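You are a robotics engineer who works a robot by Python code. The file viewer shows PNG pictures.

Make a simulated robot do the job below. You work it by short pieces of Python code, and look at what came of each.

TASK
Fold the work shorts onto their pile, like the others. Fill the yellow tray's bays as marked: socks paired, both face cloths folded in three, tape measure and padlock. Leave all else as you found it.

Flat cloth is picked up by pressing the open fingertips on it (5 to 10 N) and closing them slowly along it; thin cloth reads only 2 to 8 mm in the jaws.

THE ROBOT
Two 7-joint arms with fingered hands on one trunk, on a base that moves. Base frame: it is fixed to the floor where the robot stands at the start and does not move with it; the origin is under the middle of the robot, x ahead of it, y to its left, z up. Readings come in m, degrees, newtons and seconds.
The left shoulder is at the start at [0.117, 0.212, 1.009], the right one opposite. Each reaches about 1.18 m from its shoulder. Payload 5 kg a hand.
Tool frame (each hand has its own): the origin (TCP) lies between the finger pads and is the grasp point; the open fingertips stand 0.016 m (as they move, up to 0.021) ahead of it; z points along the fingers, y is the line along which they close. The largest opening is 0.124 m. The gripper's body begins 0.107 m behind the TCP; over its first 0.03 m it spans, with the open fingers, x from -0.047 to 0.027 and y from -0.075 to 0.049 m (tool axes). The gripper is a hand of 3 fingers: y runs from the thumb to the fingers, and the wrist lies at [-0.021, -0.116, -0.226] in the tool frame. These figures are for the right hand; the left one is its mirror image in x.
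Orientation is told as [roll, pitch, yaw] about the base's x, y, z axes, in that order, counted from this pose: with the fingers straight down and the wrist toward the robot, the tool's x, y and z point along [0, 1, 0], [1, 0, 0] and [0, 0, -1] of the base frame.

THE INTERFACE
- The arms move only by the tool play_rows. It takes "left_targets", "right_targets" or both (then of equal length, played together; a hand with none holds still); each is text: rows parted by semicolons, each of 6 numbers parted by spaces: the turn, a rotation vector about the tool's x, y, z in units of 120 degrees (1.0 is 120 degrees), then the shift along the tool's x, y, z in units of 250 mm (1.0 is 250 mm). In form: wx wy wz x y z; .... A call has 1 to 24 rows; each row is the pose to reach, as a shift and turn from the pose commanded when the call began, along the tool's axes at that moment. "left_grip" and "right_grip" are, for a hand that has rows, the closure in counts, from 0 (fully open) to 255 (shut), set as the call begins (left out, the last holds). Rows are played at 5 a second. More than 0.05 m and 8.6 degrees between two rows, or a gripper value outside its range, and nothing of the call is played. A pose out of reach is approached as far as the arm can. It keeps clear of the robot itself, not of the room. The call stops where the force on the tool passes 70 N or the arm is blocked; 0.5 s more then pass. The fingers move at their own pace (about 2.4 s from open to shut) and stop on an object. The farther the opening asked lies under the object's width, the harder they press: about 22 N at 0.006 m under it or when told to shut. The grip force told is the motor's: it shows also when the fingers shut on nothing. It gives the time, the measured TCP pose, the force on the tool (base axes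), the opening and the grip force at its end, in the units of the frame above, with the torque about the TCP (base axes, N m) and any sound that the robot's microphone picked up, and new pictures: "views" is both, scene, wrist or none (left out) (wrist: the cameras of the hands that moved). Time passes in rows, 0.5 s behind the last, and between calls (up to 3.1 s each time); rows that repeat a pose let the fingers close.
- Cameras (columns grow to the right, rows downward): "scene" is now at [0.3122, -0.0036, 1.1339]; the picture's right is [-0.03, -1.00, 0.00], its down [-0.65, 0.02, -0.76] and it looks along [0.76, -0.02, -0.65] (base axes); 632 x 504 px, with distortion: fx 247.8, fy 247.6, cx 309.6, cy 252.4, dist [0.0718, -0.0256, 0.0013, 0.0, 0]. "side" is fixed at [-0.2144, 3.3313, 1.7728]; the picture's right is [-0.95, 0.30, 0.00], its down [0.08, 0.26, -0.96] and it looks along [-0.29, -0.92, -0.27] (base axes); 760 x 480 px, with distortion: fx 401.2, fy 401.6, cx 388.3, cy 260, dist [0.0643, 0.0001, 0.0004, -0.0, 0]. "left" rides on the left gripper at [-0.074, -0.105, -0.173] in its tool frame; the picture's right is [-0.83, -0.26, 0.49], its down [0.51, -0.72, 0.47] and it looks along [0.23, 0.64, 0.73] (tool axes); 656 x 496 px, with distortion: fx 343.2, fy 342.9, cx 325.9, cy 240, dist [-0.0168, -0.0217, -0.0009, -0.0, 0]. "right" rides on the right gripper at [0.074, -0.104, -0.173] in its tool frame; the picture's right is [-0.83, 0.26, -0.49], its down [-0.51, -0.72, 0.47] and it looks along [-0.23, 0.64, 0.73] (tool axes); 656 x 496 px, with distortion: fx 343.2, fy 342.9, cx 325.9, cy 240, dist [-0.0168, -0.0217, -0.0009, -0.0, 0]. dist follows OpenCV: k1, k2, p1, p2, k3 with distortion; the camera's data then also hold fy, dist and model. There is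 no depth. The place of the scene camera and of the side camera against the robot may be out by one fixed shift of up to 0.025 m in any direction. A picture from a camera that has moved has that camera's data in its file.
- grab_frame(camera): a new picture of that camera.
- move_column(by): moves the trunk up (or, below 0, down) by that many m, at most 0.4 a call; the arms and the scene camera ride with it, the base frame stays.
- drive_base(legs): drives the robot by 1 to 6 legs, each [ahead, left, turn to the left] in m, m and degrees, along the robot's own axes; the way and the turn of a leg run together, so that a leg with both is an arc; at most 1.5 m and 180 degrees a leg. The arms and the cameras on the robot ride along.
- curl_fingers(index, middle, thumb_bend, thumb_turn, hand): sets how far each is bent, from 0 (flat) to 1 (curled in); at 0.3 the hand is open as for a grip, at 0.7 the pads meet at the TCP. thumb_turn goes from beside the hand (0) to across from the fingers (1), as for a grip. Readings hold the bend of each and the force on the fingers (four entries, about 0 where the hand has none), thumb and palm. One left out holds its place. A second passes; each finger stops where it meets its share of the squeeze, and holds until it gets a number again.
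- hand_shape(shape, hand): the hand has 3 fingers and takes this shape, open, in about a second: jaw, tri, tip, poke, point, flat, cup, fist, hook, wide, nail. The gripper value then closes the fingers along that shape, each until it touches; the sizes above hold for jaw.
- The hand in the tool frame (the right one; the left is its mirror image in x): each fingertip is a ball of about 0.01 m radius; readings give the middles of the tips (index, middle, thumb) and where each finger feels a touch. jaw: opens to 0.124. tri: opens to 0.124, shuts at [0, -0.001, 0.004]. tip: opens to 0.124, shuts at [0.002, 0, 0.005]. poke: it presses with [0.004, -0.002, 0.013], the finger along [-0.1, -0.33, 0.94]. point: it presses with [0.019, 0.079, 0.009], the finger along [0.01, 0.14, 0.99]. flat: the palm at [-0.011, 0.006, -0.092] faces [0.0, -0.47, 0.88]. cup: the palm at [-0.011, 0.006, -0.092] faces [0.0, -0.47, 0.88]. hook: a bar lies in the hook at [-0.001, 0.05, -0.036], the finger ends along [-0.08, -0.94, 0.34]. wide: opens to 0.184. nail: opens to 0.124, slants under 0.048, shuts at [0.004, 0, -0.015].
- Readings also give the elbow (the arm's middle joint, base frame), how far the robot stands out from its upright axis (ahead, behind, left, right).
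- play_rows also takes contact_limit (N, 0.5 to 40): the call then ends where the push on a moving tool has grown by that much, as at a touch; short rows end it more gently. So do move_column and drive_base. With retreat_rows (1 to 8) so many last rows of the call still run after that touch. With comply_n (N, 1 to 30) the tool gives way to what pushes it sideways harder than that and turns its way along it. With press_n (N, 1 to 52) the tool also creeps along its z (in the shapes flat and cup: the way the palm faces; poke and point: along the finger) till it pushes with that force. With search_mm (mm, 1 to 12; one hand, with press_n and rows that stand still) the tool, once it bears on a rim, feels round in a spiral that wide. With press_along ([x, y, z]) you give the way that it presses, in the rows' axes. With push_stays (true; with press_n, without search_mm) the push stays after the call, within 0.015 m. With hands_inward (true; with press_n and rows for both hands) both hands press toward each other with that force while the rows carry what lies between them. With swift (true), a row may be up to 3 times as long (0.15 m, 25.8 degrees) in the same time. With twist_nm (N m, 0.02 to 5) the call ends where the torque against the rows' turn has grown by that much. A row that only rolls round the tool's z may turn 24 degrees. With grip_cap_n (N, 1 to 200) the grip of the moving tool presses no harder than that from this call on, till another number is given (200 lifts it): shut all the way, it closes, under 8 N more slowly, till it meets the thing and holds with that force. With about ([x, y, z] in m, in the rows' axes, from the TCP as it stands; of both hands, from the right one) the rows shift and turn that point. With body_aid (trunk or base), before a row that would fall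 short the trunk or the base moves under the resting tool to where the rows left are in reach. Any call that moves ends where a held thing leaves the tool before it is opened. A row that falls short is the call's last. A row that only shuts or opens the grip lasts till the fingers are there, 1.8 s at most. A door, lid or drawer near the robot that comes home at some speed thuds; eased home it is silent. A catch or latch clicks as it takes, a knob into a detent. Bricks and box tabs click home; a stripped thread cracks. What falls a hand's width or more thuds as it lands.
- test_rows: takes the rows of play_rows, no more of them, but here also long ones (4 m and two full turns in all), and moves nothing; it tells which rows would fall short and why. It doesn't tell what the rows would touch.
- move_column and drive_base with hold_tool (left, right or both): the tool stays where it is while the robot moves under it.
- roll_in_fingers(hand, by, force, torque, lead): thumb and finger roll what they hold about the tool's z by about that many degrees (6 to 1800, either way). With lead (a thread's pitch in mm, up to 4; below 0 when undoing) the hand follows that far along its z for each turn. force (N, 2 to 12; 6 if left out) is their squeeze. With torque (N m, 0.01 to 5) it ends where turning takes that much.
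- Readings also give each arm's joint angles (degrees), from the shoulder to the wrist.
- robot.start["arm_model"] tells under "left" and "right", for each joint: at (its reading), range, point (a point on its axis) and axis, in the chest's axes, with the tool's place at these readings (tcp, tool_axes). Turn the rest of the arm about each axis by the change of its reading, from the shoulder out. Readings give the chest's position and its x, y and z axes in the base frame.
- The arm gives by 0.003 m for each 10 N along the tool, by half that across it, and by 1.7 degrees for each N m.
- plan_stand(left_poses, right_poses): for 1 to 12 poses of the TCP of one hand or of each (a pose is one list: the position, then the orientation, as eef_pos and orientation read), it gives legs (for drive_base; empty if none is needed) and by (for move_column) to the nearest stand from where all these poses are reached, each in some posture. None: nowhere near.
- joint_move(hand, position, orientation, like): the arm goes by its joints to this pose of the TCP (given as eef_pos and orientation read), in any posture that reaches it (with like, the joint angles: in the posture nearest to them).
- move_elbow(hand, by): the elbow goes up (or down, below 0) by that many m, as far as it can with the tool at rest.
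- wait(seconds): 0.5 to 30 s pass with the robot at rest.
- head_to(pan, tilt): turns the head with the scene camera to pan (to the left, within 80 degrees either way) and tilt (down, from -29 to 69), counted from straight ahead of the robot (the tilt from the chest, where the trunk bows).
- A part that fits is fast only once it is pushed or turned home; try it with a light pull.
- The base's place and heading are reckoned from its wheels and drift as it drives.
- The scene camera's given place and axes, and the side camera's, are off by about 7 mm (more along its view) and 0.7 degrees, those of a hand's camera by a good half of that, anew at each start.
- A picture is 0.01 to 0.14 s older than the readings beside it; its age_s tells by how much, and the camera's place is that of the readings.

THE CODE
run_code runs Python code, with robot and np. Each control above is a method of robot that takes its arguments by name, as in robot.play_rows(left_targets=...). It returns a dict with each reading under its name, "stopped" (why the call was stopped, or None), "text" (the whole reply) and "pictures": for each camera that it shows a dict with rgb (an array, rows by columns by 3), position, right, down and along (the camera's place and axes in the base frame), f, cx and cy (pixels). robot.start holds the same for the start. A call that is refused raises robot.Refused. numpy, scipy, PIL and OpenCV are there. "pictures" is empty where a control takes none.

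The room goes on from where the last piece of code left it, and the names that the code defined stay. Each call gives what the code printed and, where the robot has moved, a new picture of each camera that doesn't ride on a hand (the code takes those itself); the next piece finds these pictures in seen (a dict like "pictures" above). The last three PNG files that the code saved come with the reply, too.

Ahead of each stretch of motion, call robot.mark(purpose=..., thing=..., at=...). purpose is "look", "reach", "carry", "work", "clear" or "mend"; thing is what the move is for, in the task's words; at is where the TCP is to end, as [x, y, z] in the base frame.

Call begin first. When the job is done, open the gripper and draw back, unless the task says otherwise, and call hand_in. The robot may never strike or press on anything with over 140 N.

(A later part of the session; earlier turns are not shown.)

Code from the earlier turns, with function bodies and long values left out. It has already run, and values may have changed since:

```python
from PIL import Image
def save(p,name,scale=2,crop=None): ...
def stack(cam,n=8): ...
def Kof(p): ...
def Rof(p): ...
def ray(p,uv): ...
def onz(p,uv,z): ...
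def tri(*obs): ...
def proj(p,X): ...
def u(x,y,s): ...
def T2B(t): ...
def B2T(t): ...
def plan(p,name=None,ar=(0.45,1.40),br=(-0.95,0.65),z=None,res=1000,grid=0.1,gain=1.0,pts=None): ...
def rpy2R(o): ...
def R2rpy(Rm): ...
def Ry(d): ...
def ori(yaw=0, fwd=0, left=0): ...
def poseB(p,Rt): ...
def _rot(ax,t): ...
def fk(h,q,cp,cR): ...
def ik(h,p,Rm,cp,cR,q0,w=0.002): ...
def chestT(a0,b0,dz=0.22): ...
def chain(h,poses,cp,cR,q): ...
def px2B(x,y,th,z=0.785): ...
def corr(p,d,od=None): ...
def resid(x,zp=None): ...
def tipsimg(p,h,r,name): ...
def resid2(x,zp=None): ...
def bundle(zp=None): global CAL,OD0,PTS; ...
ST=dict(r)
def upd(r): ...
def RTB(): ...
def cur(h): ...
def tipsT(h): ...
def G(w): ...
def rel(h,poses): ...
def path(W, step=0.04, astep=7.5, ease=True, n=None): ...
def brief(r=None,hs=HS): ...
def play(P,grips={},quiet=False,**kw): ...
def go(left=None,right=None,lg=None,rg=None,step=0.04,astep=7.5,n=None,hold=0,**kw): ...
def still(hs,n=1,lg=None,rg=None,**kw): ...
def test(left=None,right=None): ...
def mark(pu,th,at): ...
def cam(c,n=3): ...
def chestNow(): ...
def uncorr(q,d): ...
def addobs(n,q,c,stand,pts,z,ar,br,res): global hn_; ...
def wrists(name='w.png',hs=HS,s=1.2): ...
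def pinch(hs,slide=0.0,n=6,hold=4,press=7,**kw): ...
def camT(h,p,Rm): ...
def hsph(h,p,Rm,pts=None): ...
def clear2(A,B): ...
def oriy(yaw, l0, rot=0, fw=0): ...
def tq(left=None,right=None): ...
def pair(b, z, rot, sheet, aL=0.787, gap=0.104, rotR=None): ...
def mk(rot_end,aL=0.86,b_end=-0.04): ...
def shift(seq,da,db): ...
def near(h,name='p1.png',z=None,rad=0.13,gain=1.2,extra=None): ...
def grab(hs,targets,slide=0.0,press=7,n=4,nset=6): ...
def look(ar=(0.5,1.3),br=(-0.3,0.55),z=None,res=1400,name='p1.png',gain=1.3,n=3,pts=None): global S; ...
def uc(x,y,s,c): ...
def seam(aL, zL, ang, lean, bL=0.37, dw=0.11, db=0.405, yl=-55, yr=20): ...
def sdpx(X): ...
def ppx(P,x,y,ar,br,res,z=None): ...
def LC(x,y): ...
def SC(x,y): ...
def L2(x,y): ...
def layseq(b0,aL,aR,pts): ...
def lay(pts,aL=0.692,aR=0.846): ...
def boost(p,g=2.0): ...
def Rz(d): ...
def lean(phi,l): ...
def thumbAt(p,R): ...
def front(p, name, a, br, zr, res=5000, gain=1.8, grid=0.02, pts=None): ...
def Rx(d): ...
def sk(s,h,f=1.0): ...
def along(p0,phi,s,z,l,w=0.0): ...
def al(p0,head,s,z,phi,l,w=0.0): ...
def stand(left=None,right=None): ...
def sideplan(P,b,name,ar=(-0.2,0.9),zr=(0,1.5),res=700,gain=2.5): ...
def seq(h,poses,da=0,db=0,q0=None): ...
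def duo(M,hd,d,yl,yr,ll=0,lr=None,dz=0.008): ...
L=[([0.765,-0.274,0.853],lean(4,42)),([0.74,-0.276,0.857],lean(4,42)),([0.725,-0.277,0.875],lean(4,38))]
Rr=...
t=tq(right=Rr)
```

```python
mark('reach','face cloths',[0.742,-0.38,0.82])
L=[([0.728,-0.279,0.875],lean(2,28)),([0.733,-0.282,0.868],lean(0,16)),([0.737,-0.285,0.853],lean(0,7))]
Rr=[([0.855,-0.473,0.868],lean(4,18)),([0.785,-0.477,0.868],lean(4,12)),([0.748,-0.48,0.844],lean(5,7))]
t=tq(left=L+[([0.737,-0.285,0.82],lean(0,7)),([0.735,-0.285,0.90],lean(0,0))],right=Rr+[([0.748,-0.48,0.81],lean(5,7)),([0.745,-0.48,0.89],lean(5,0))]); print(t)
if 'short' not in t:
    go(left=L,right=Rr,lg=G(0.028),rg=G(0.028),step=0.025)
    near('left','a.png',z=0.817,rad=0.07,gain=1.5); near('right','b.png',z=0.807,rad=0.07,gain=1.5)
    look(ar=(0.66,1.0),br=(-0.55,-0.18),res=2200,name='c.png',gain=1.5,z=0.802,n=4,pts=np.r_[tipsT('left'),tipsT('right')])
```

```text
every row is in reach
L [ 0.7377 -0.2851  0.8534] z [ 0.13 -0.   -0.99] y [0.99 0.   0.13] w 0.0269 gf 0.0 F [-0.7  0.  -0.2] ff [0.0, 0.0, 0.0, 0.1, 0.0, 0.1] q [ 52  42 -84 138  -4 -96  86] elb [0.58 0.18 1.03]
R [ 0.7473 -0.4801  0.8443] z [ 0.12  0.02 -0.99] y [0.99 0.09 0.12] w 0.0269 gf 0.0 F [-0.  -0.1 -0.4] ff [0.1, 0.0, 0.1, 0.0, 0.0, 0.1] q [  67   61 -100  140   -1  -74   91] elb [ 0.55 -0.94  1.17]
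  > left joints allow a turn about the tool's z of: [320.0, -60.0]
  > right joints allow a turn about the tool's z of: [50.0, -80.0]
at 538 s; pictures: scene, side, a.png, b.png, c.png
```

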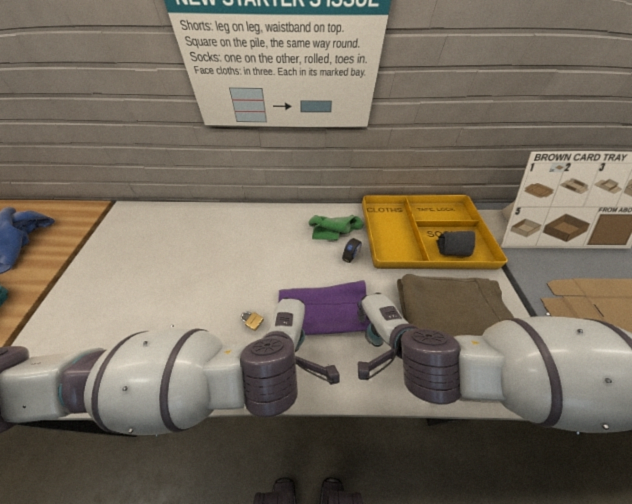

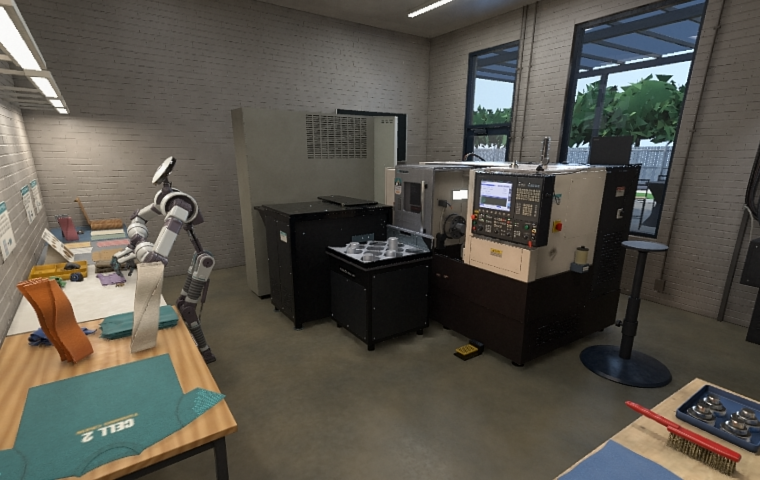

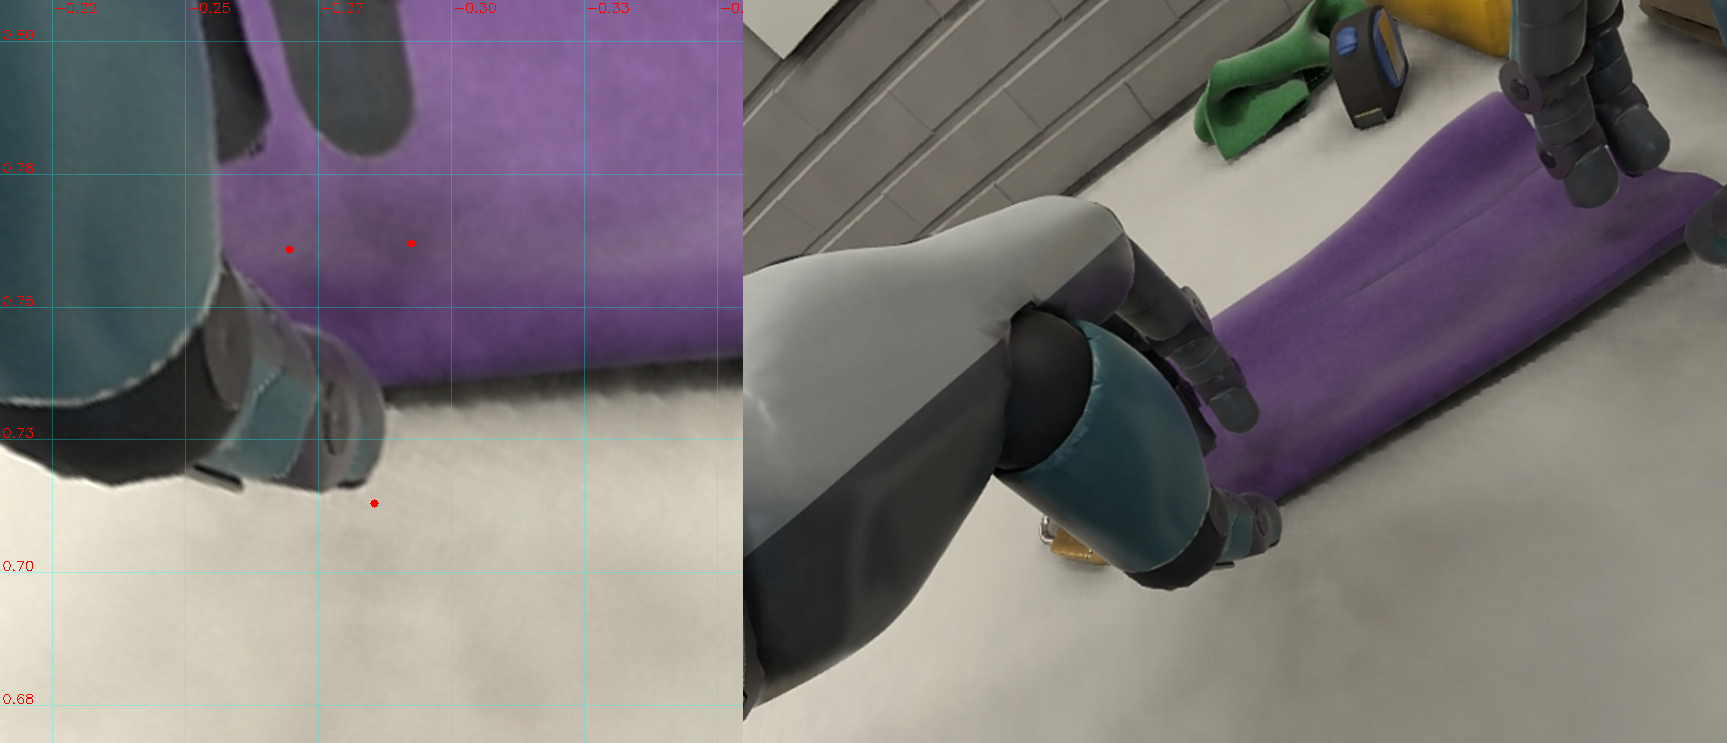

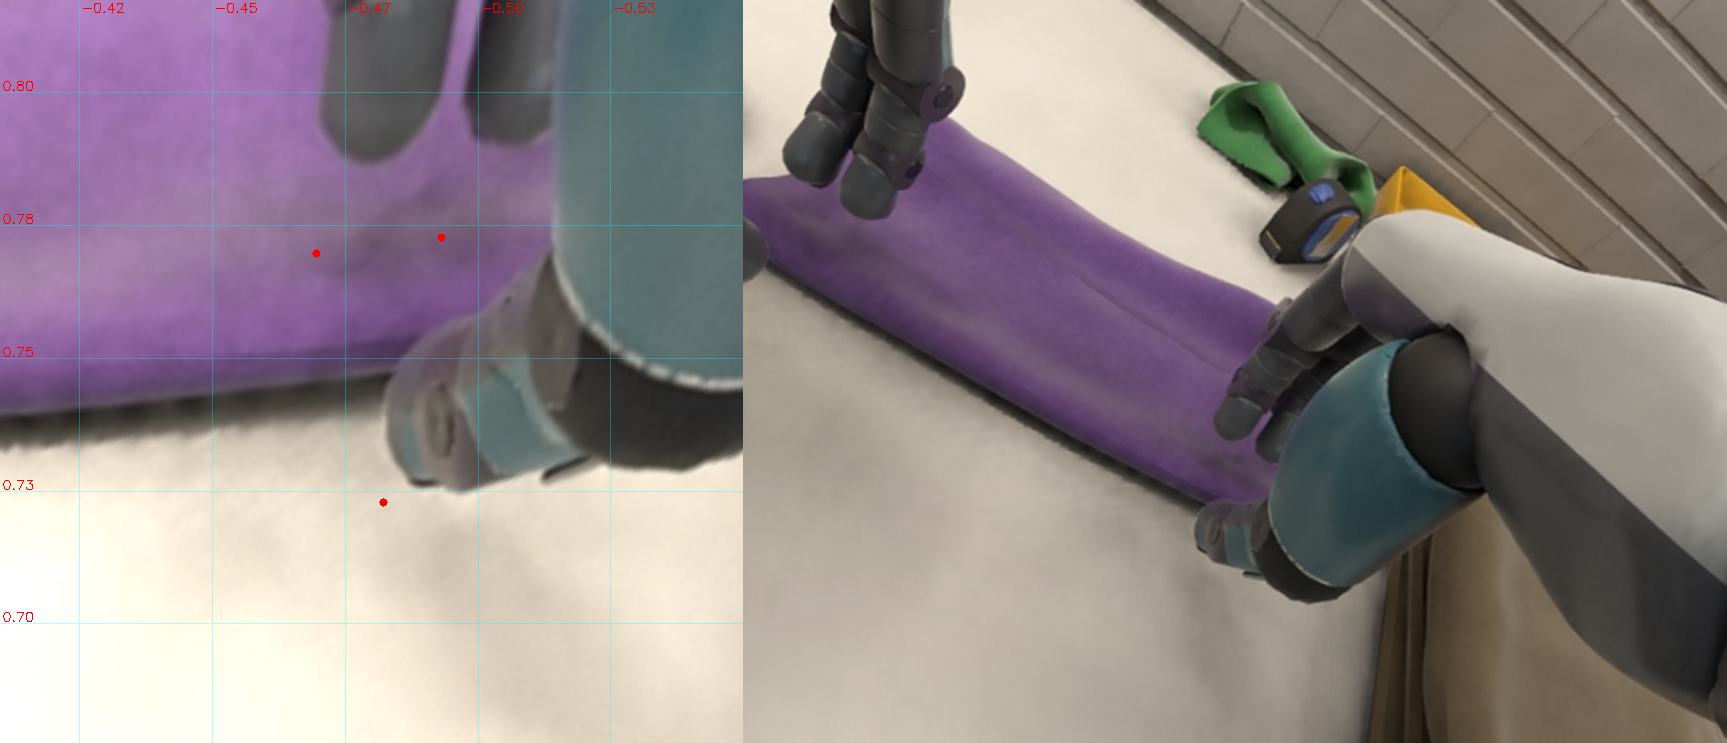

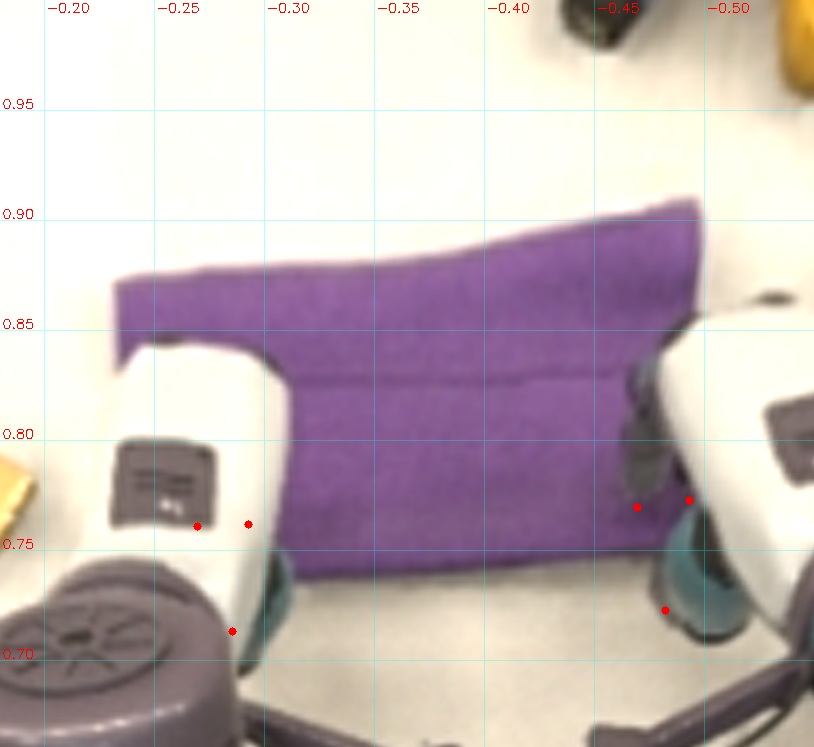

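```python
grab(['left','right'],[([0.742,-0.285,0.833],lean(1,7)),([0.754,-0.48,0.824],lean(5,7))],press=7)
pl,Rl=cur('left'); pr,Rr_=cur('right')
mark('work','face cloths',[0.742,-0.38,0.90])
go(left=[([pl[0]-0.006,pl[1]-0.003,0.868],lean(1,4))],right=[([pr[0]-0.006,pr[1]+0.003,0.859],lean(5,4))],step=0.012)
look(ar=(0.66,1.0),br=(-0.55,-0.18),res=2200,name='b.png',gain=1.5,z=0.802,n=4,pts=np.r_[tipsT('left'),tipsT('right')])
wrists('c.png',['left','right'],1.3)
```

```text
contact [array([ 0.7421, -0.2859,  0.823 ]), array([ 0.7552, -0.48  ,  0.817 ])] [7.8, 8.7]
L [ 0.7426 -0.2862  0.8236] z [ 0.12 -0.   -0.99] y [0.99 0.01 0.12] w 0.0 gf 21.4 F [-0.5 -1.5  5.4] ff [0.0, 0.0, 0.1, 0.0, 0.0, 0.0] q [ 50  41 -84 134  -6 -93  86] elb [0.57 0.18 1.02]
R [ 0.7558 -0.4791  0.8171] z [ 0.12  0.01 -0.99] y [0.99 0.09 0.12] w 0.0 gf 21.7 F [-1.6  1.6  6.6] ff [0.1, 0.1, 0.0, 0.1, 0.0, 0.1] q [ 65  60 -99 136  -3 -73  92] elb [ 0.55 -0.93  1.16]
  > left_mean force: [0.91, -0.75, 7.05]
  > right_mean force: [-0.53, 0.76, 7.12]
  > left joints allow a turn about the tool's z of: [110.0, -30.0]
  > right joints allow a turn about the tool's z of: [80.0, -80.0]
L [ 0.7373 -0.2886  0.8655] z [ 0.07  0.   -1.  ] y [1.   0.02 0.07] w 0.0 gf 22.5 F [-0.7  0.1  0. ] ff [0.0, 0.0, 0.1, 0.1, 0.0, 0.1] q [ 52  40 -81 138   1 -99  84] elb [0.58 0.17 1.03]
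R [ 0.75   -0.477   0.8559] z [ 0.07  0.01 -1.  ] y [0.99 0.08 0.07] w 0.0 gf 21.7 F [ 0.4 -0.2 -0.4] ff [0.1, 0.0, 0.0, 0.1, 0.1, 0.0] q [ 68  61 -97 140   5 -76  89] elb [ 0.55 -0.94  1.17]
  > left joints allow a turn about the tool's z of: [310.0, -20.0]
  > right joints allow a turn about the tool's z of: [50.0, -80.0]
at 546 s; pictures: scene, side, b.png, c.png
```

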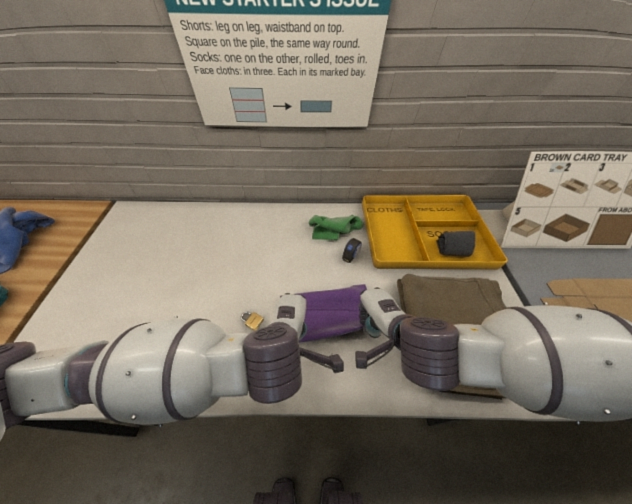

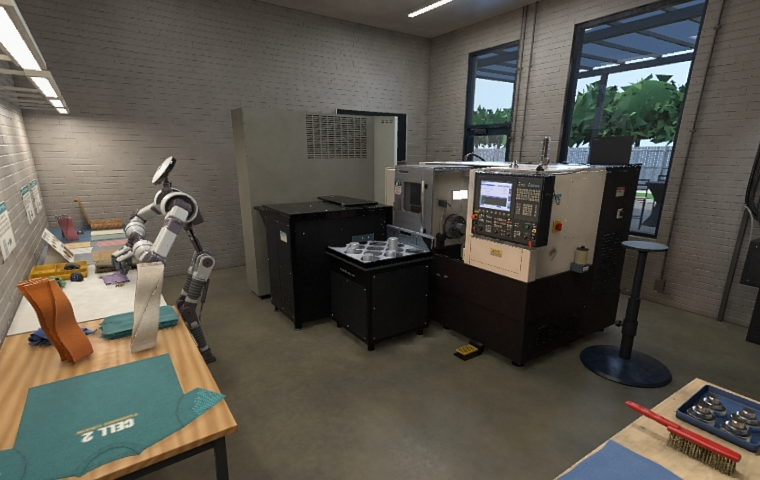

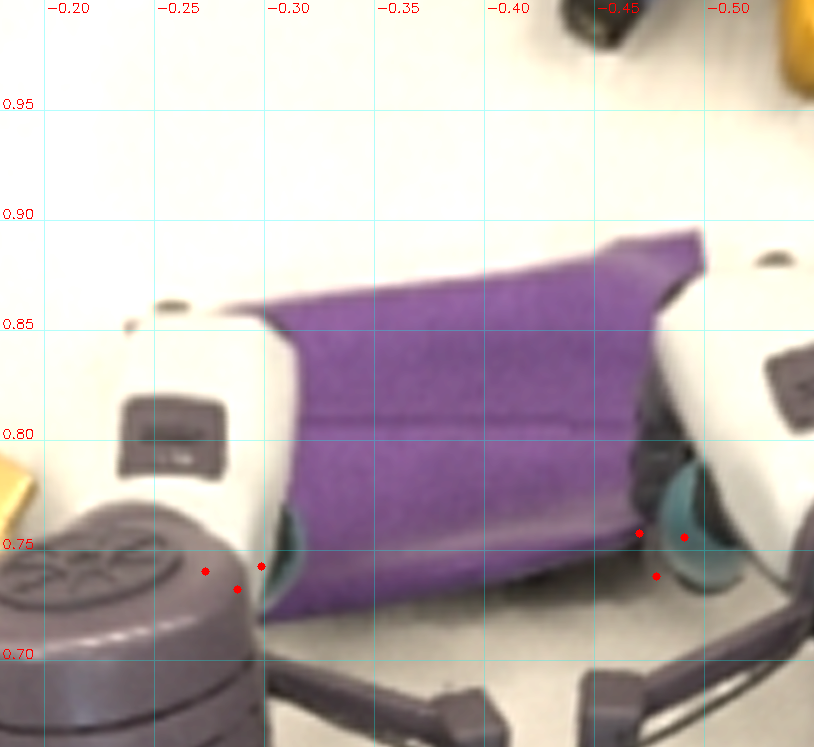

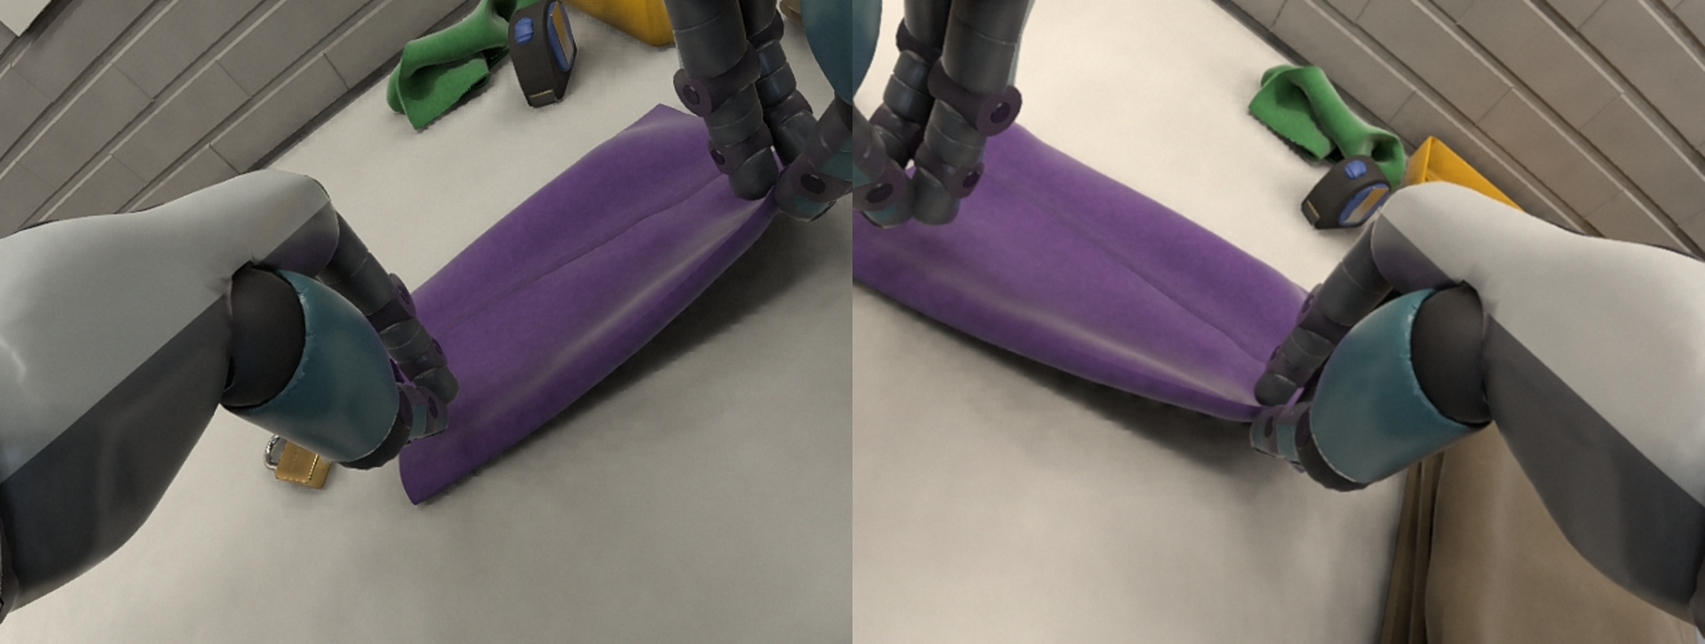

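```python
mark('mend','face cloths',[0.732,-0.288,0.822])
t=tq(left=[([0.732,-0.286,0.85],lean(4,5)),([0.732,-0.286,0.82],lean(4,5))]); print(t)
go(left=[([0.732,-0.286,0.852],lean(4,5))],lg=G(0.042),hold=3)
near('left','a.png',z=0.817,rad=0.07,gain=1.5)
save(boost(cam('right',3),1.5),'b.png',1.5)
```

```text
every row is in reach
L [ 0.7316 -0.286   0.8514] z [ 0.08  0.01 -1.  ] y [0.99 0.07 0.08] w 0.0405 gf 0.0 F [-0.5 -0.  -0.2] ff [0.0, 0.0, 0.1, 0.0, 0.0, 0.0] q [  50   40  -82  137   -2 -100   86] elb [0.57 0.17 1.02]
  > left_mean force: [-0.45, -0.13, -0.23]
  > right_mean force: [0.16, 0.17, -0.35]
  > left joints allow a turn about the tool's z of: [290.0, -20.0]
at 547 s; pictures: scene, side, a.png, b.png
```

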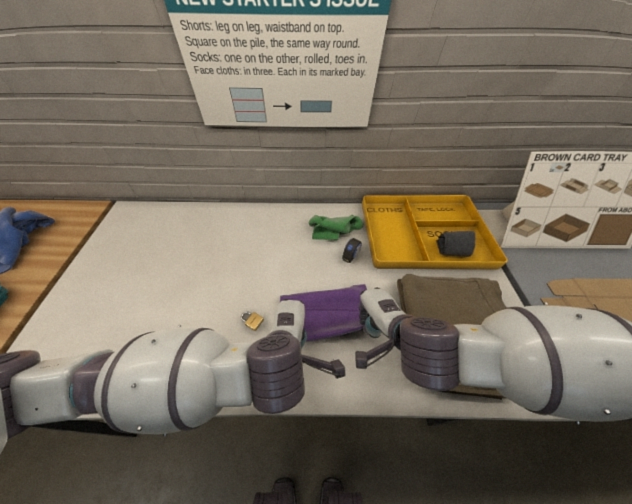

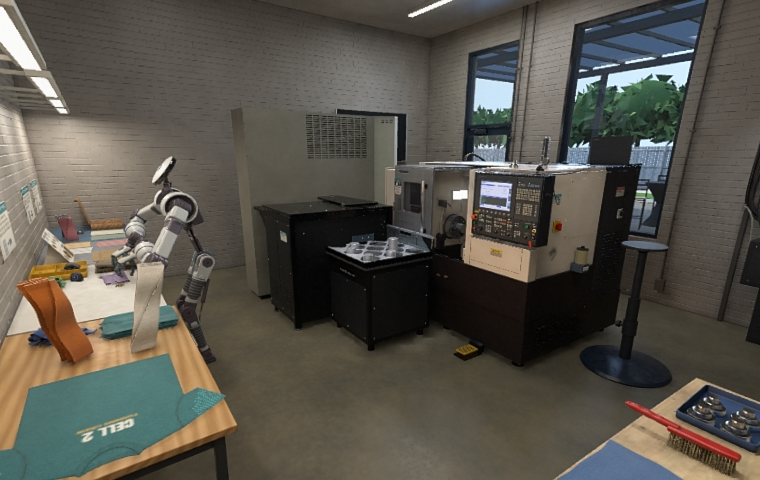

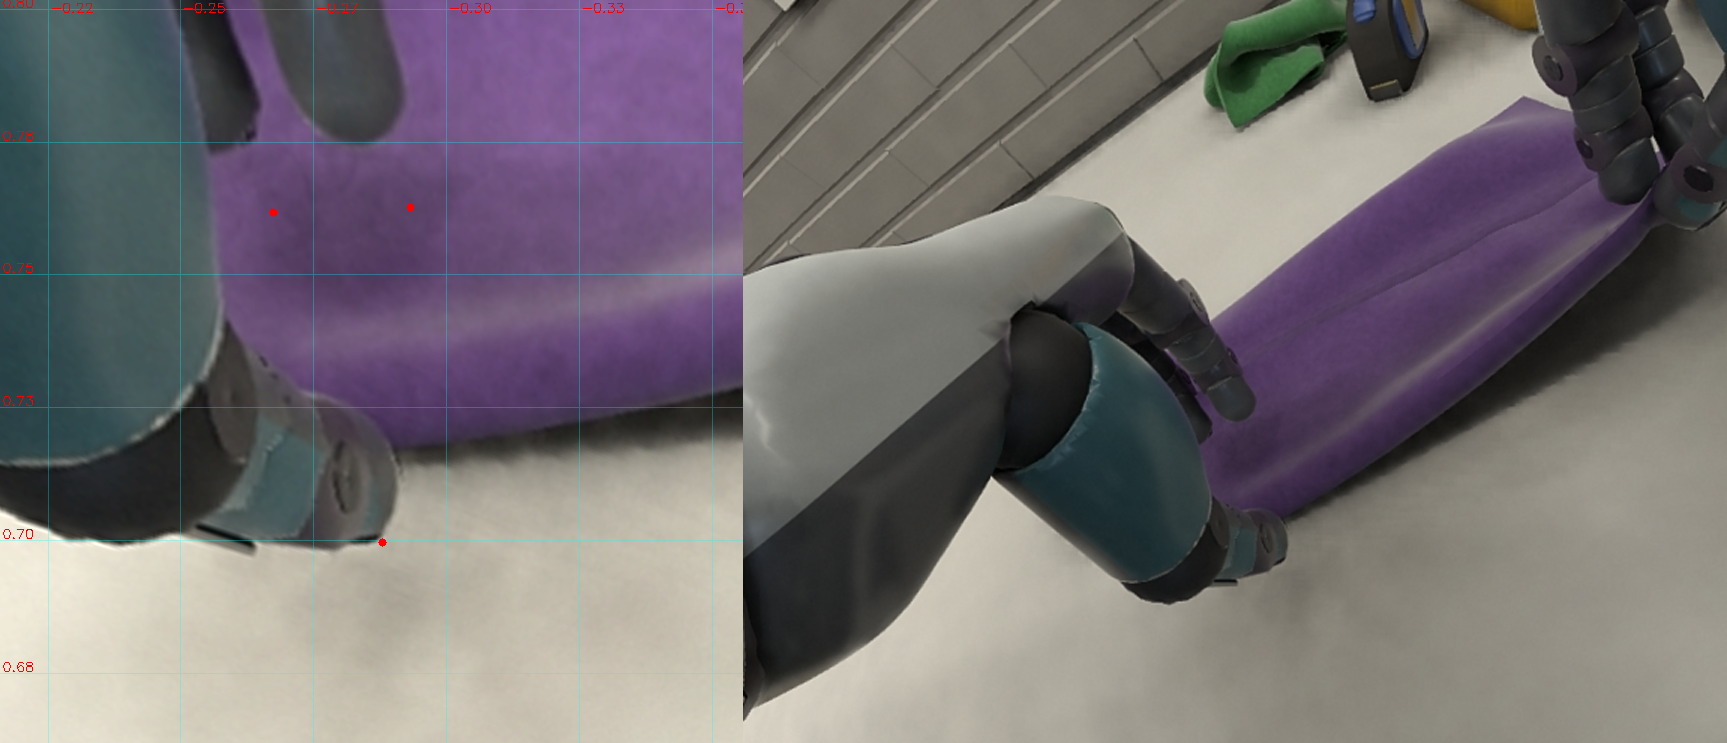

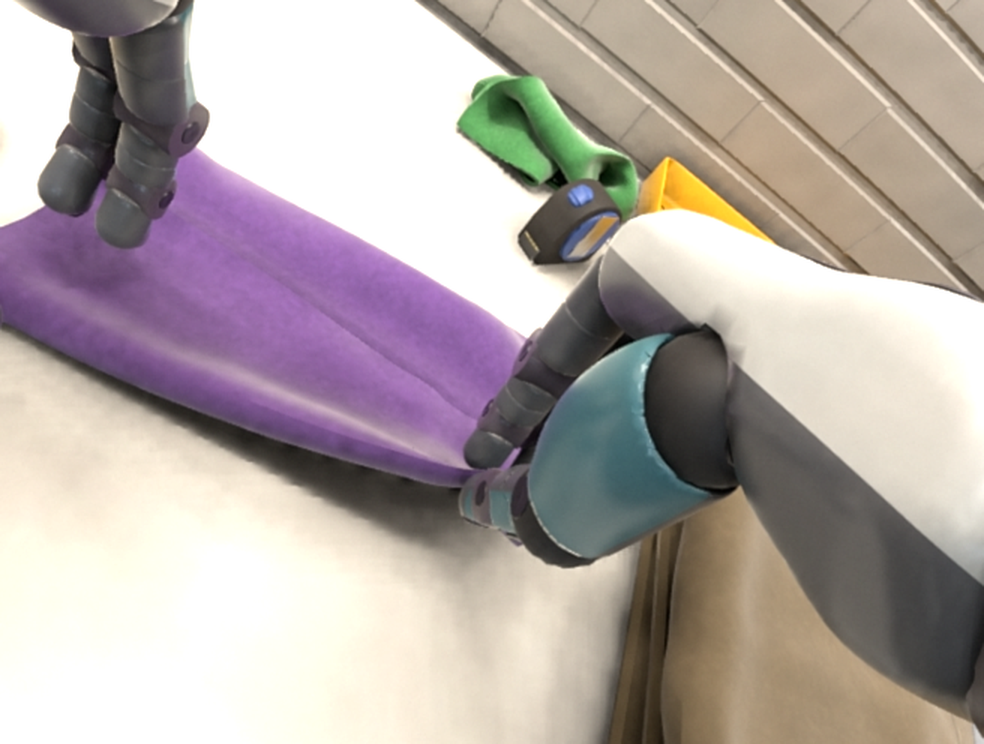

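```python
go(left=[([0.735,-0.286,0.833],lean(5,3))],step=0.018,quiet=True)
still(['left'],n=7,press_n=7)
pinch(['left'],0.0,n=4,hold=6,press=7)
pl,Rl=cur('left')
go(left=[([pl[0]-0.002,pl[1]-0.003,0.862],lean(5,3))],step=0.012)
look(ar=(0.66,1.0),br=(-0.55,-0.18),res=2200,name='b.png',gain=1.5,z=0.802,n=4,pts=np.r_[tipsT('left'),tipsT('right')])
wrists('c.png',['left','right'],1.3)
```

```text
L [ 0.7367 -0.2857  0.8223] z [ 0.06  0.01 -1.  ] y [0.99 0.09 0.06] w 0.0411 gf 0.1 F [-0.4  0.3  7.1] ff [0.0, 0.0, 0.1, 0.0, 0.2, 0.1] q [ 49  40 -82 134  -2 -98  88] elb [0.57 0.16 1.01]
  > left_mean force: [-0.33, -0.19, 2.25]
  > right_mean force: [0.09, 0.13, -0.39]
  > left joints allow a turn about the tool's z of: [290.0, -20.0]
L [ 0.7361 -0.2861  0.8232] z [ 0.06  0.01 -1.  ] y [0.99 0.09 0.06] w 0.0003 gf 22.0 F [-0.6 -0.5  5.6] ff [0.0, 0.0, 0.0, 0.1, 0.1, 0.1] q [ 49  39 -82 134  -2 -98  88] elb [0.57 0.16 1.01]
  > left_mean force: [1.16, 0.22, 7.43]
  > right_mean force: [0.01, 0.18, -0.43]
  > left joints allow a turn about the tool's z of: [290.0, -20.0]
L [ 0.7344 -0.2886  0.8594] z [ 0.05  0.01 -1.  ] y [1.   0.08 0.05] w 0.0 gf 21.6 F [-0.4  0.2 -0.2] ff [0.0, 0.0, 0.0, 0.1, 0.0, 0.1] q [  51   39  -80  137    1 -102   86] elb [0.58 0.16 1.02]
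  > left joints allow a turn about the tool's z of: [320.0, -10.0]
at 554 s; pictures: scene, side, b.png, c.png
```

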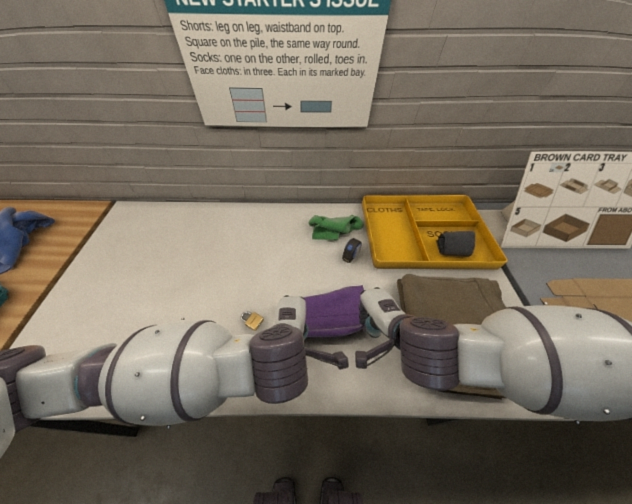

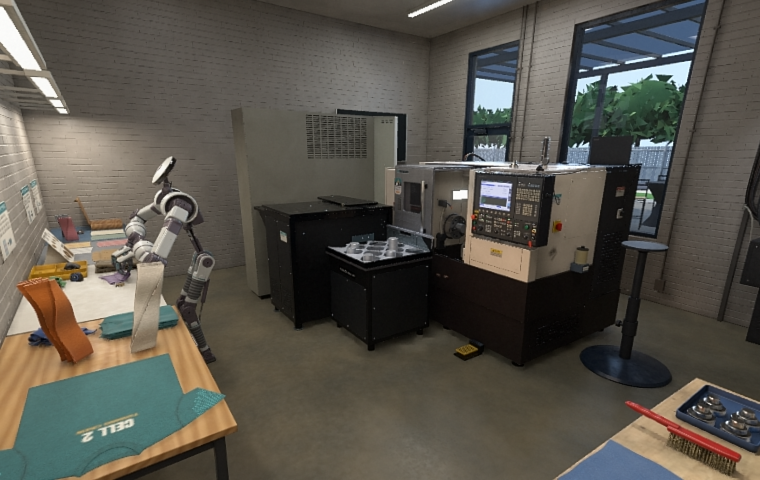

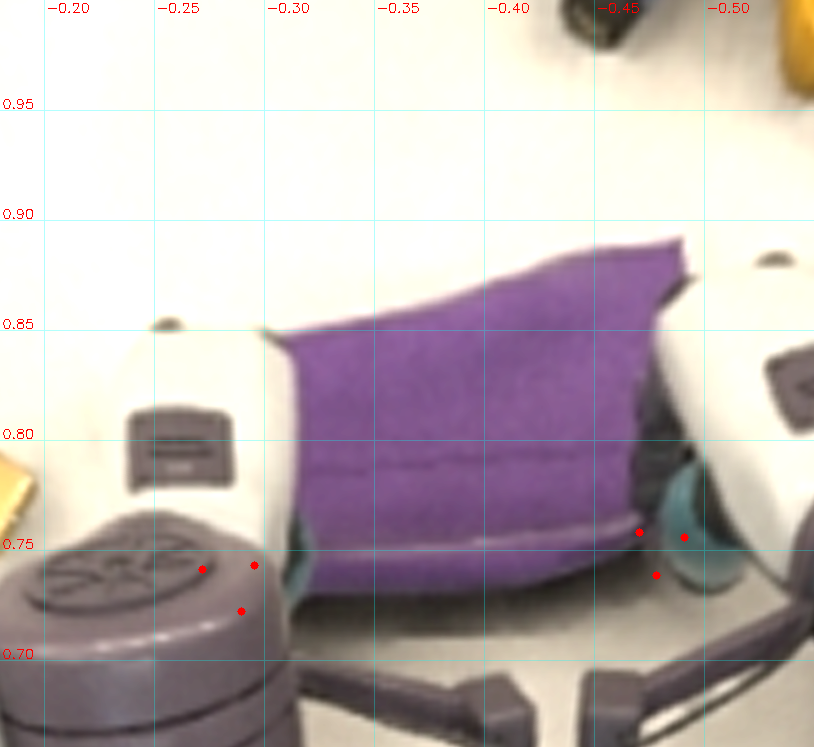

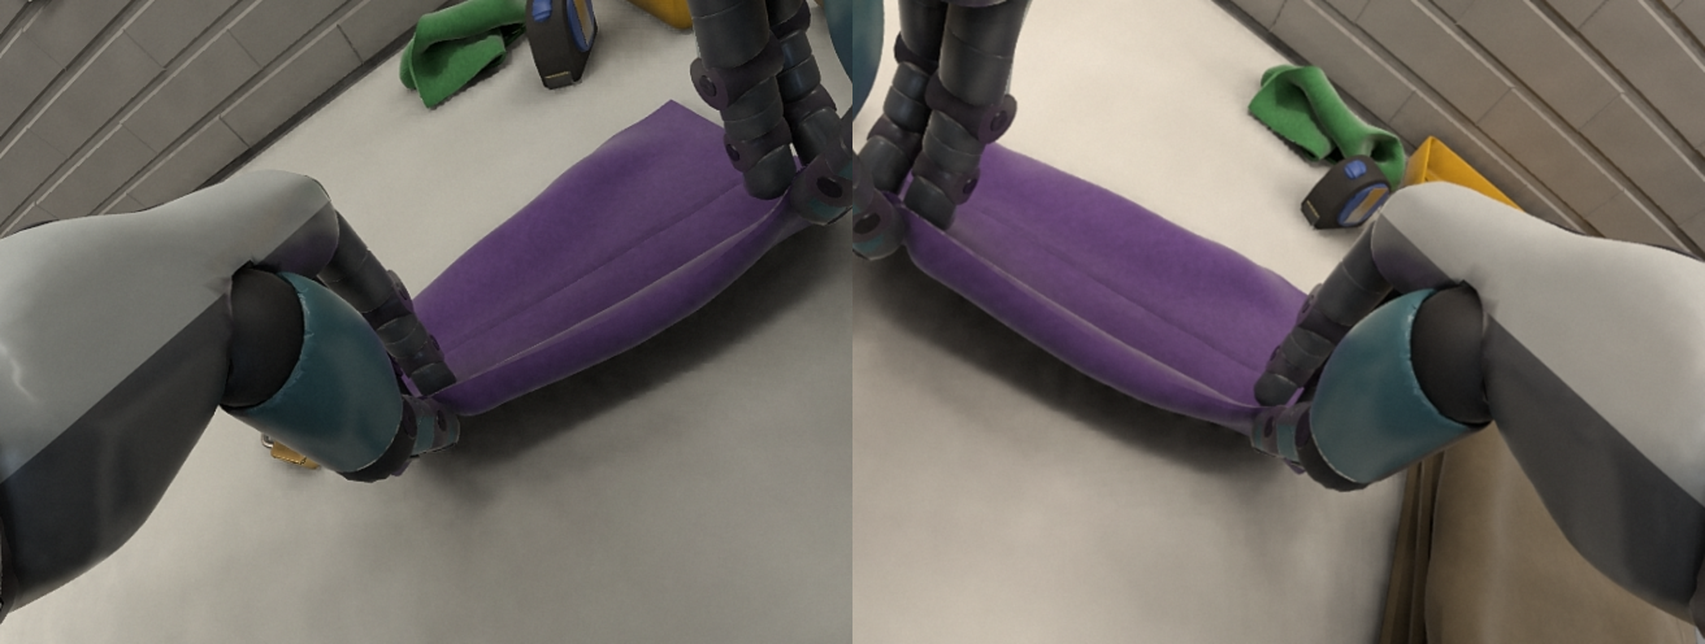

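```python
mark('work','face cloths',[0.86,-0.38,1.0])
L=[([0.752,-0.288,0.915],lean(2,2)),([0.80,-0.288,0.975],lean(-2,0)),([0.855,-0.288,1.008],lean(-4,0))]
Rr=[([0.765,-0.476,0.908],lean(5,2)),([0.808,-0.476,0.967],lean(5,0)),([0.858,-0.476,0.999],lean(4,0))]
t=tq(left=L,right=Rr); print(t)
if 'short' not in t:
    go(left=L,right=Rr,step=0.02)
    S=cam('scene',5)
    front(S,'b.png',0.857,(-0.56,-0.18),(0.76,1.06),res=2200,gain=1.5)
    wrists('c.png',['left','right'],1.3)
    SD=robot.grab_frame(camera='side')['pictures']['side']
    sideplan(SD,-0.38,'a.png',ar=(0.7,1.0),zr=(0.77,1.07),res=2200,gain=1.8)
```

```text
every row is in reach
L [ 0.855  -0.2877  1.0074] z [-0.01  0.   -1.  ] y [ 1.   -0.07 -0.01] w 0.0 gf 22.0 F [-0.5  0.1 -0.4] ff [0.0, 0.1, 0.0, 0.0, 0.0, 0.0] q [  67   38  -64  133   30 -100   71] elb [0.67 0.16 1.1 ]
R [ 0.8577 -0.4761  0.9985] z [-0. -0. -1.] y [ 1.    0.07 -0.01] w 0.0 gf 21.6 F [-0.1  0.1 -0.5] ff [0.0, 0.0, 0.0, 0.1, 0.1, 0.0] q [ 86  59 -86 136  38 -79  77] elb [ 0.61 -0.93  1.25]
  > left joints allow a turn about the tool's z of: [250.0, -20.0]
  > right joints allow a turn about the tool's z of: [90.0, -240.0]
at 558 s; pictures: scene, side, b.png, c.png, a.png
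```

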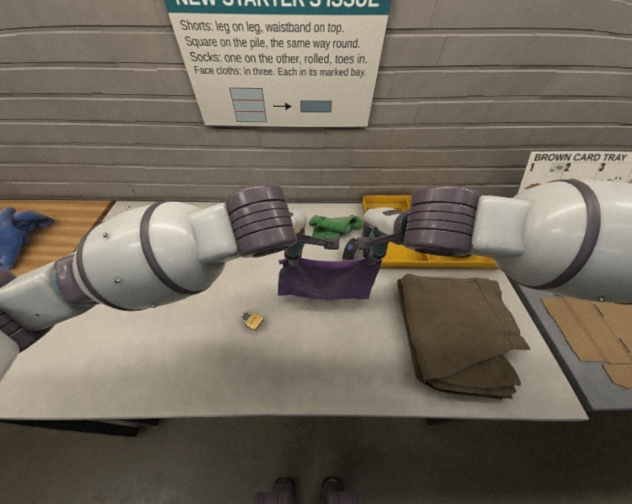

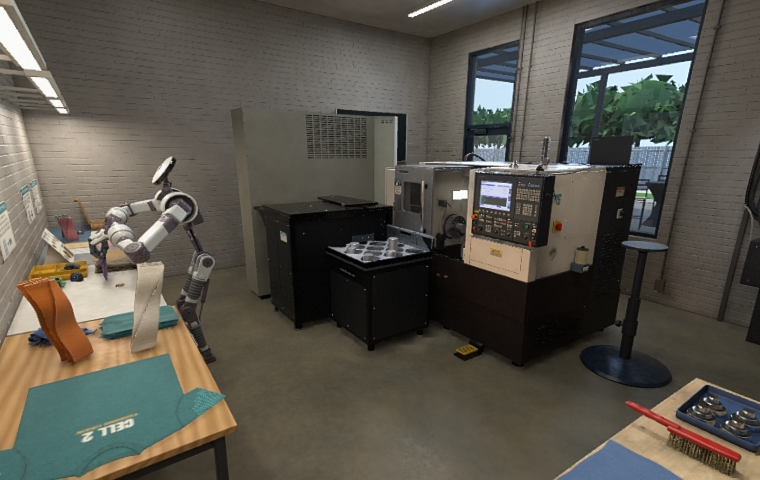

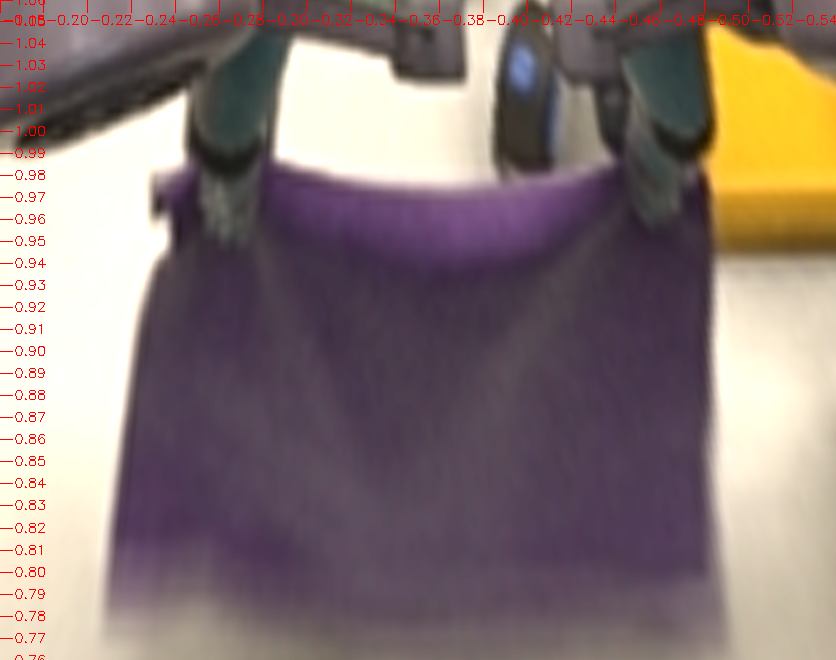

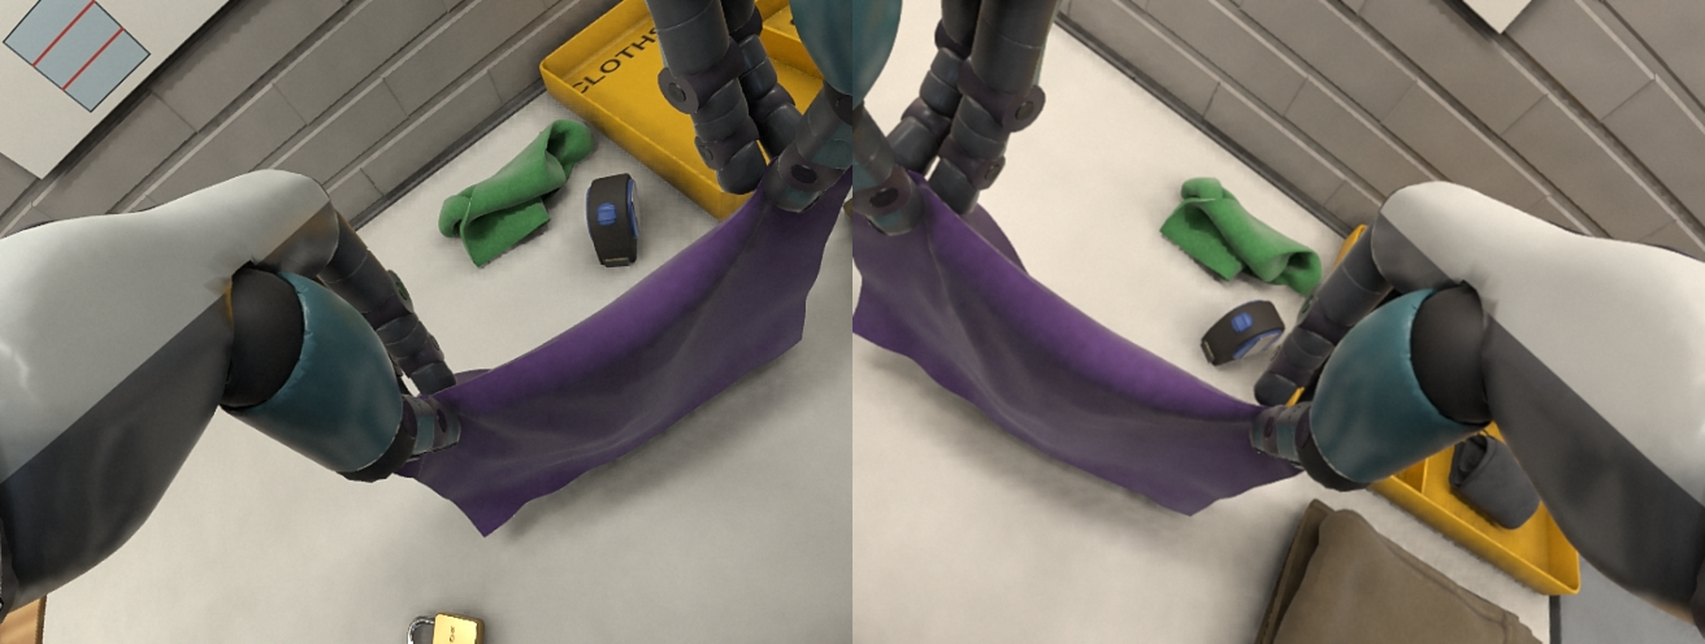

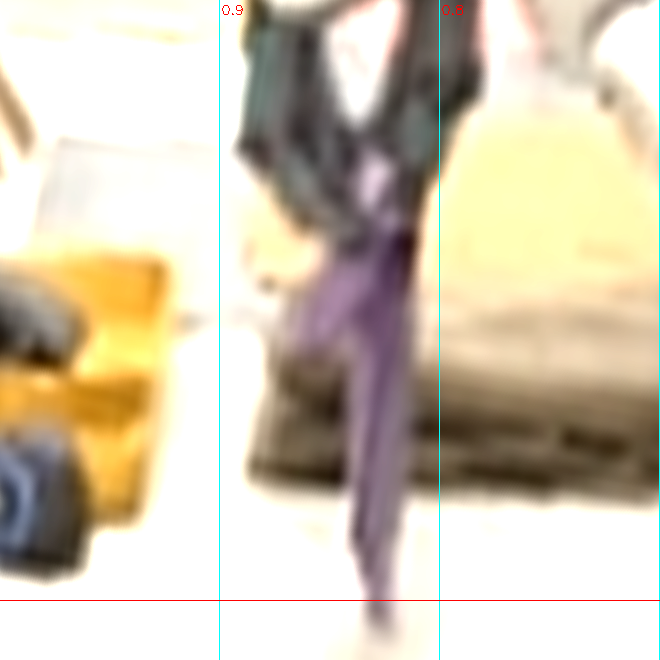

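```python
PL=cam('left',1); PR=cam('right',1)
save(boost(PL,1.5),'a.png',3,crop=(280,100,656,440)); save(boost(PR,1.5),'b.png',3,crop=(0,100,380,440))
SD=robot.grab_frame(camera='side')['pictures']['side']
sideplan(SD,-0.30,'c.png',ar=(0.7,1.0),zr=(0.75,1.05),res=2200,gain=1.6)
print(ST.get('time'), [k for k in ST if 'time' in k])
```

```text
None []
at 560 s; pictures: a.png, b.png, c.png
```

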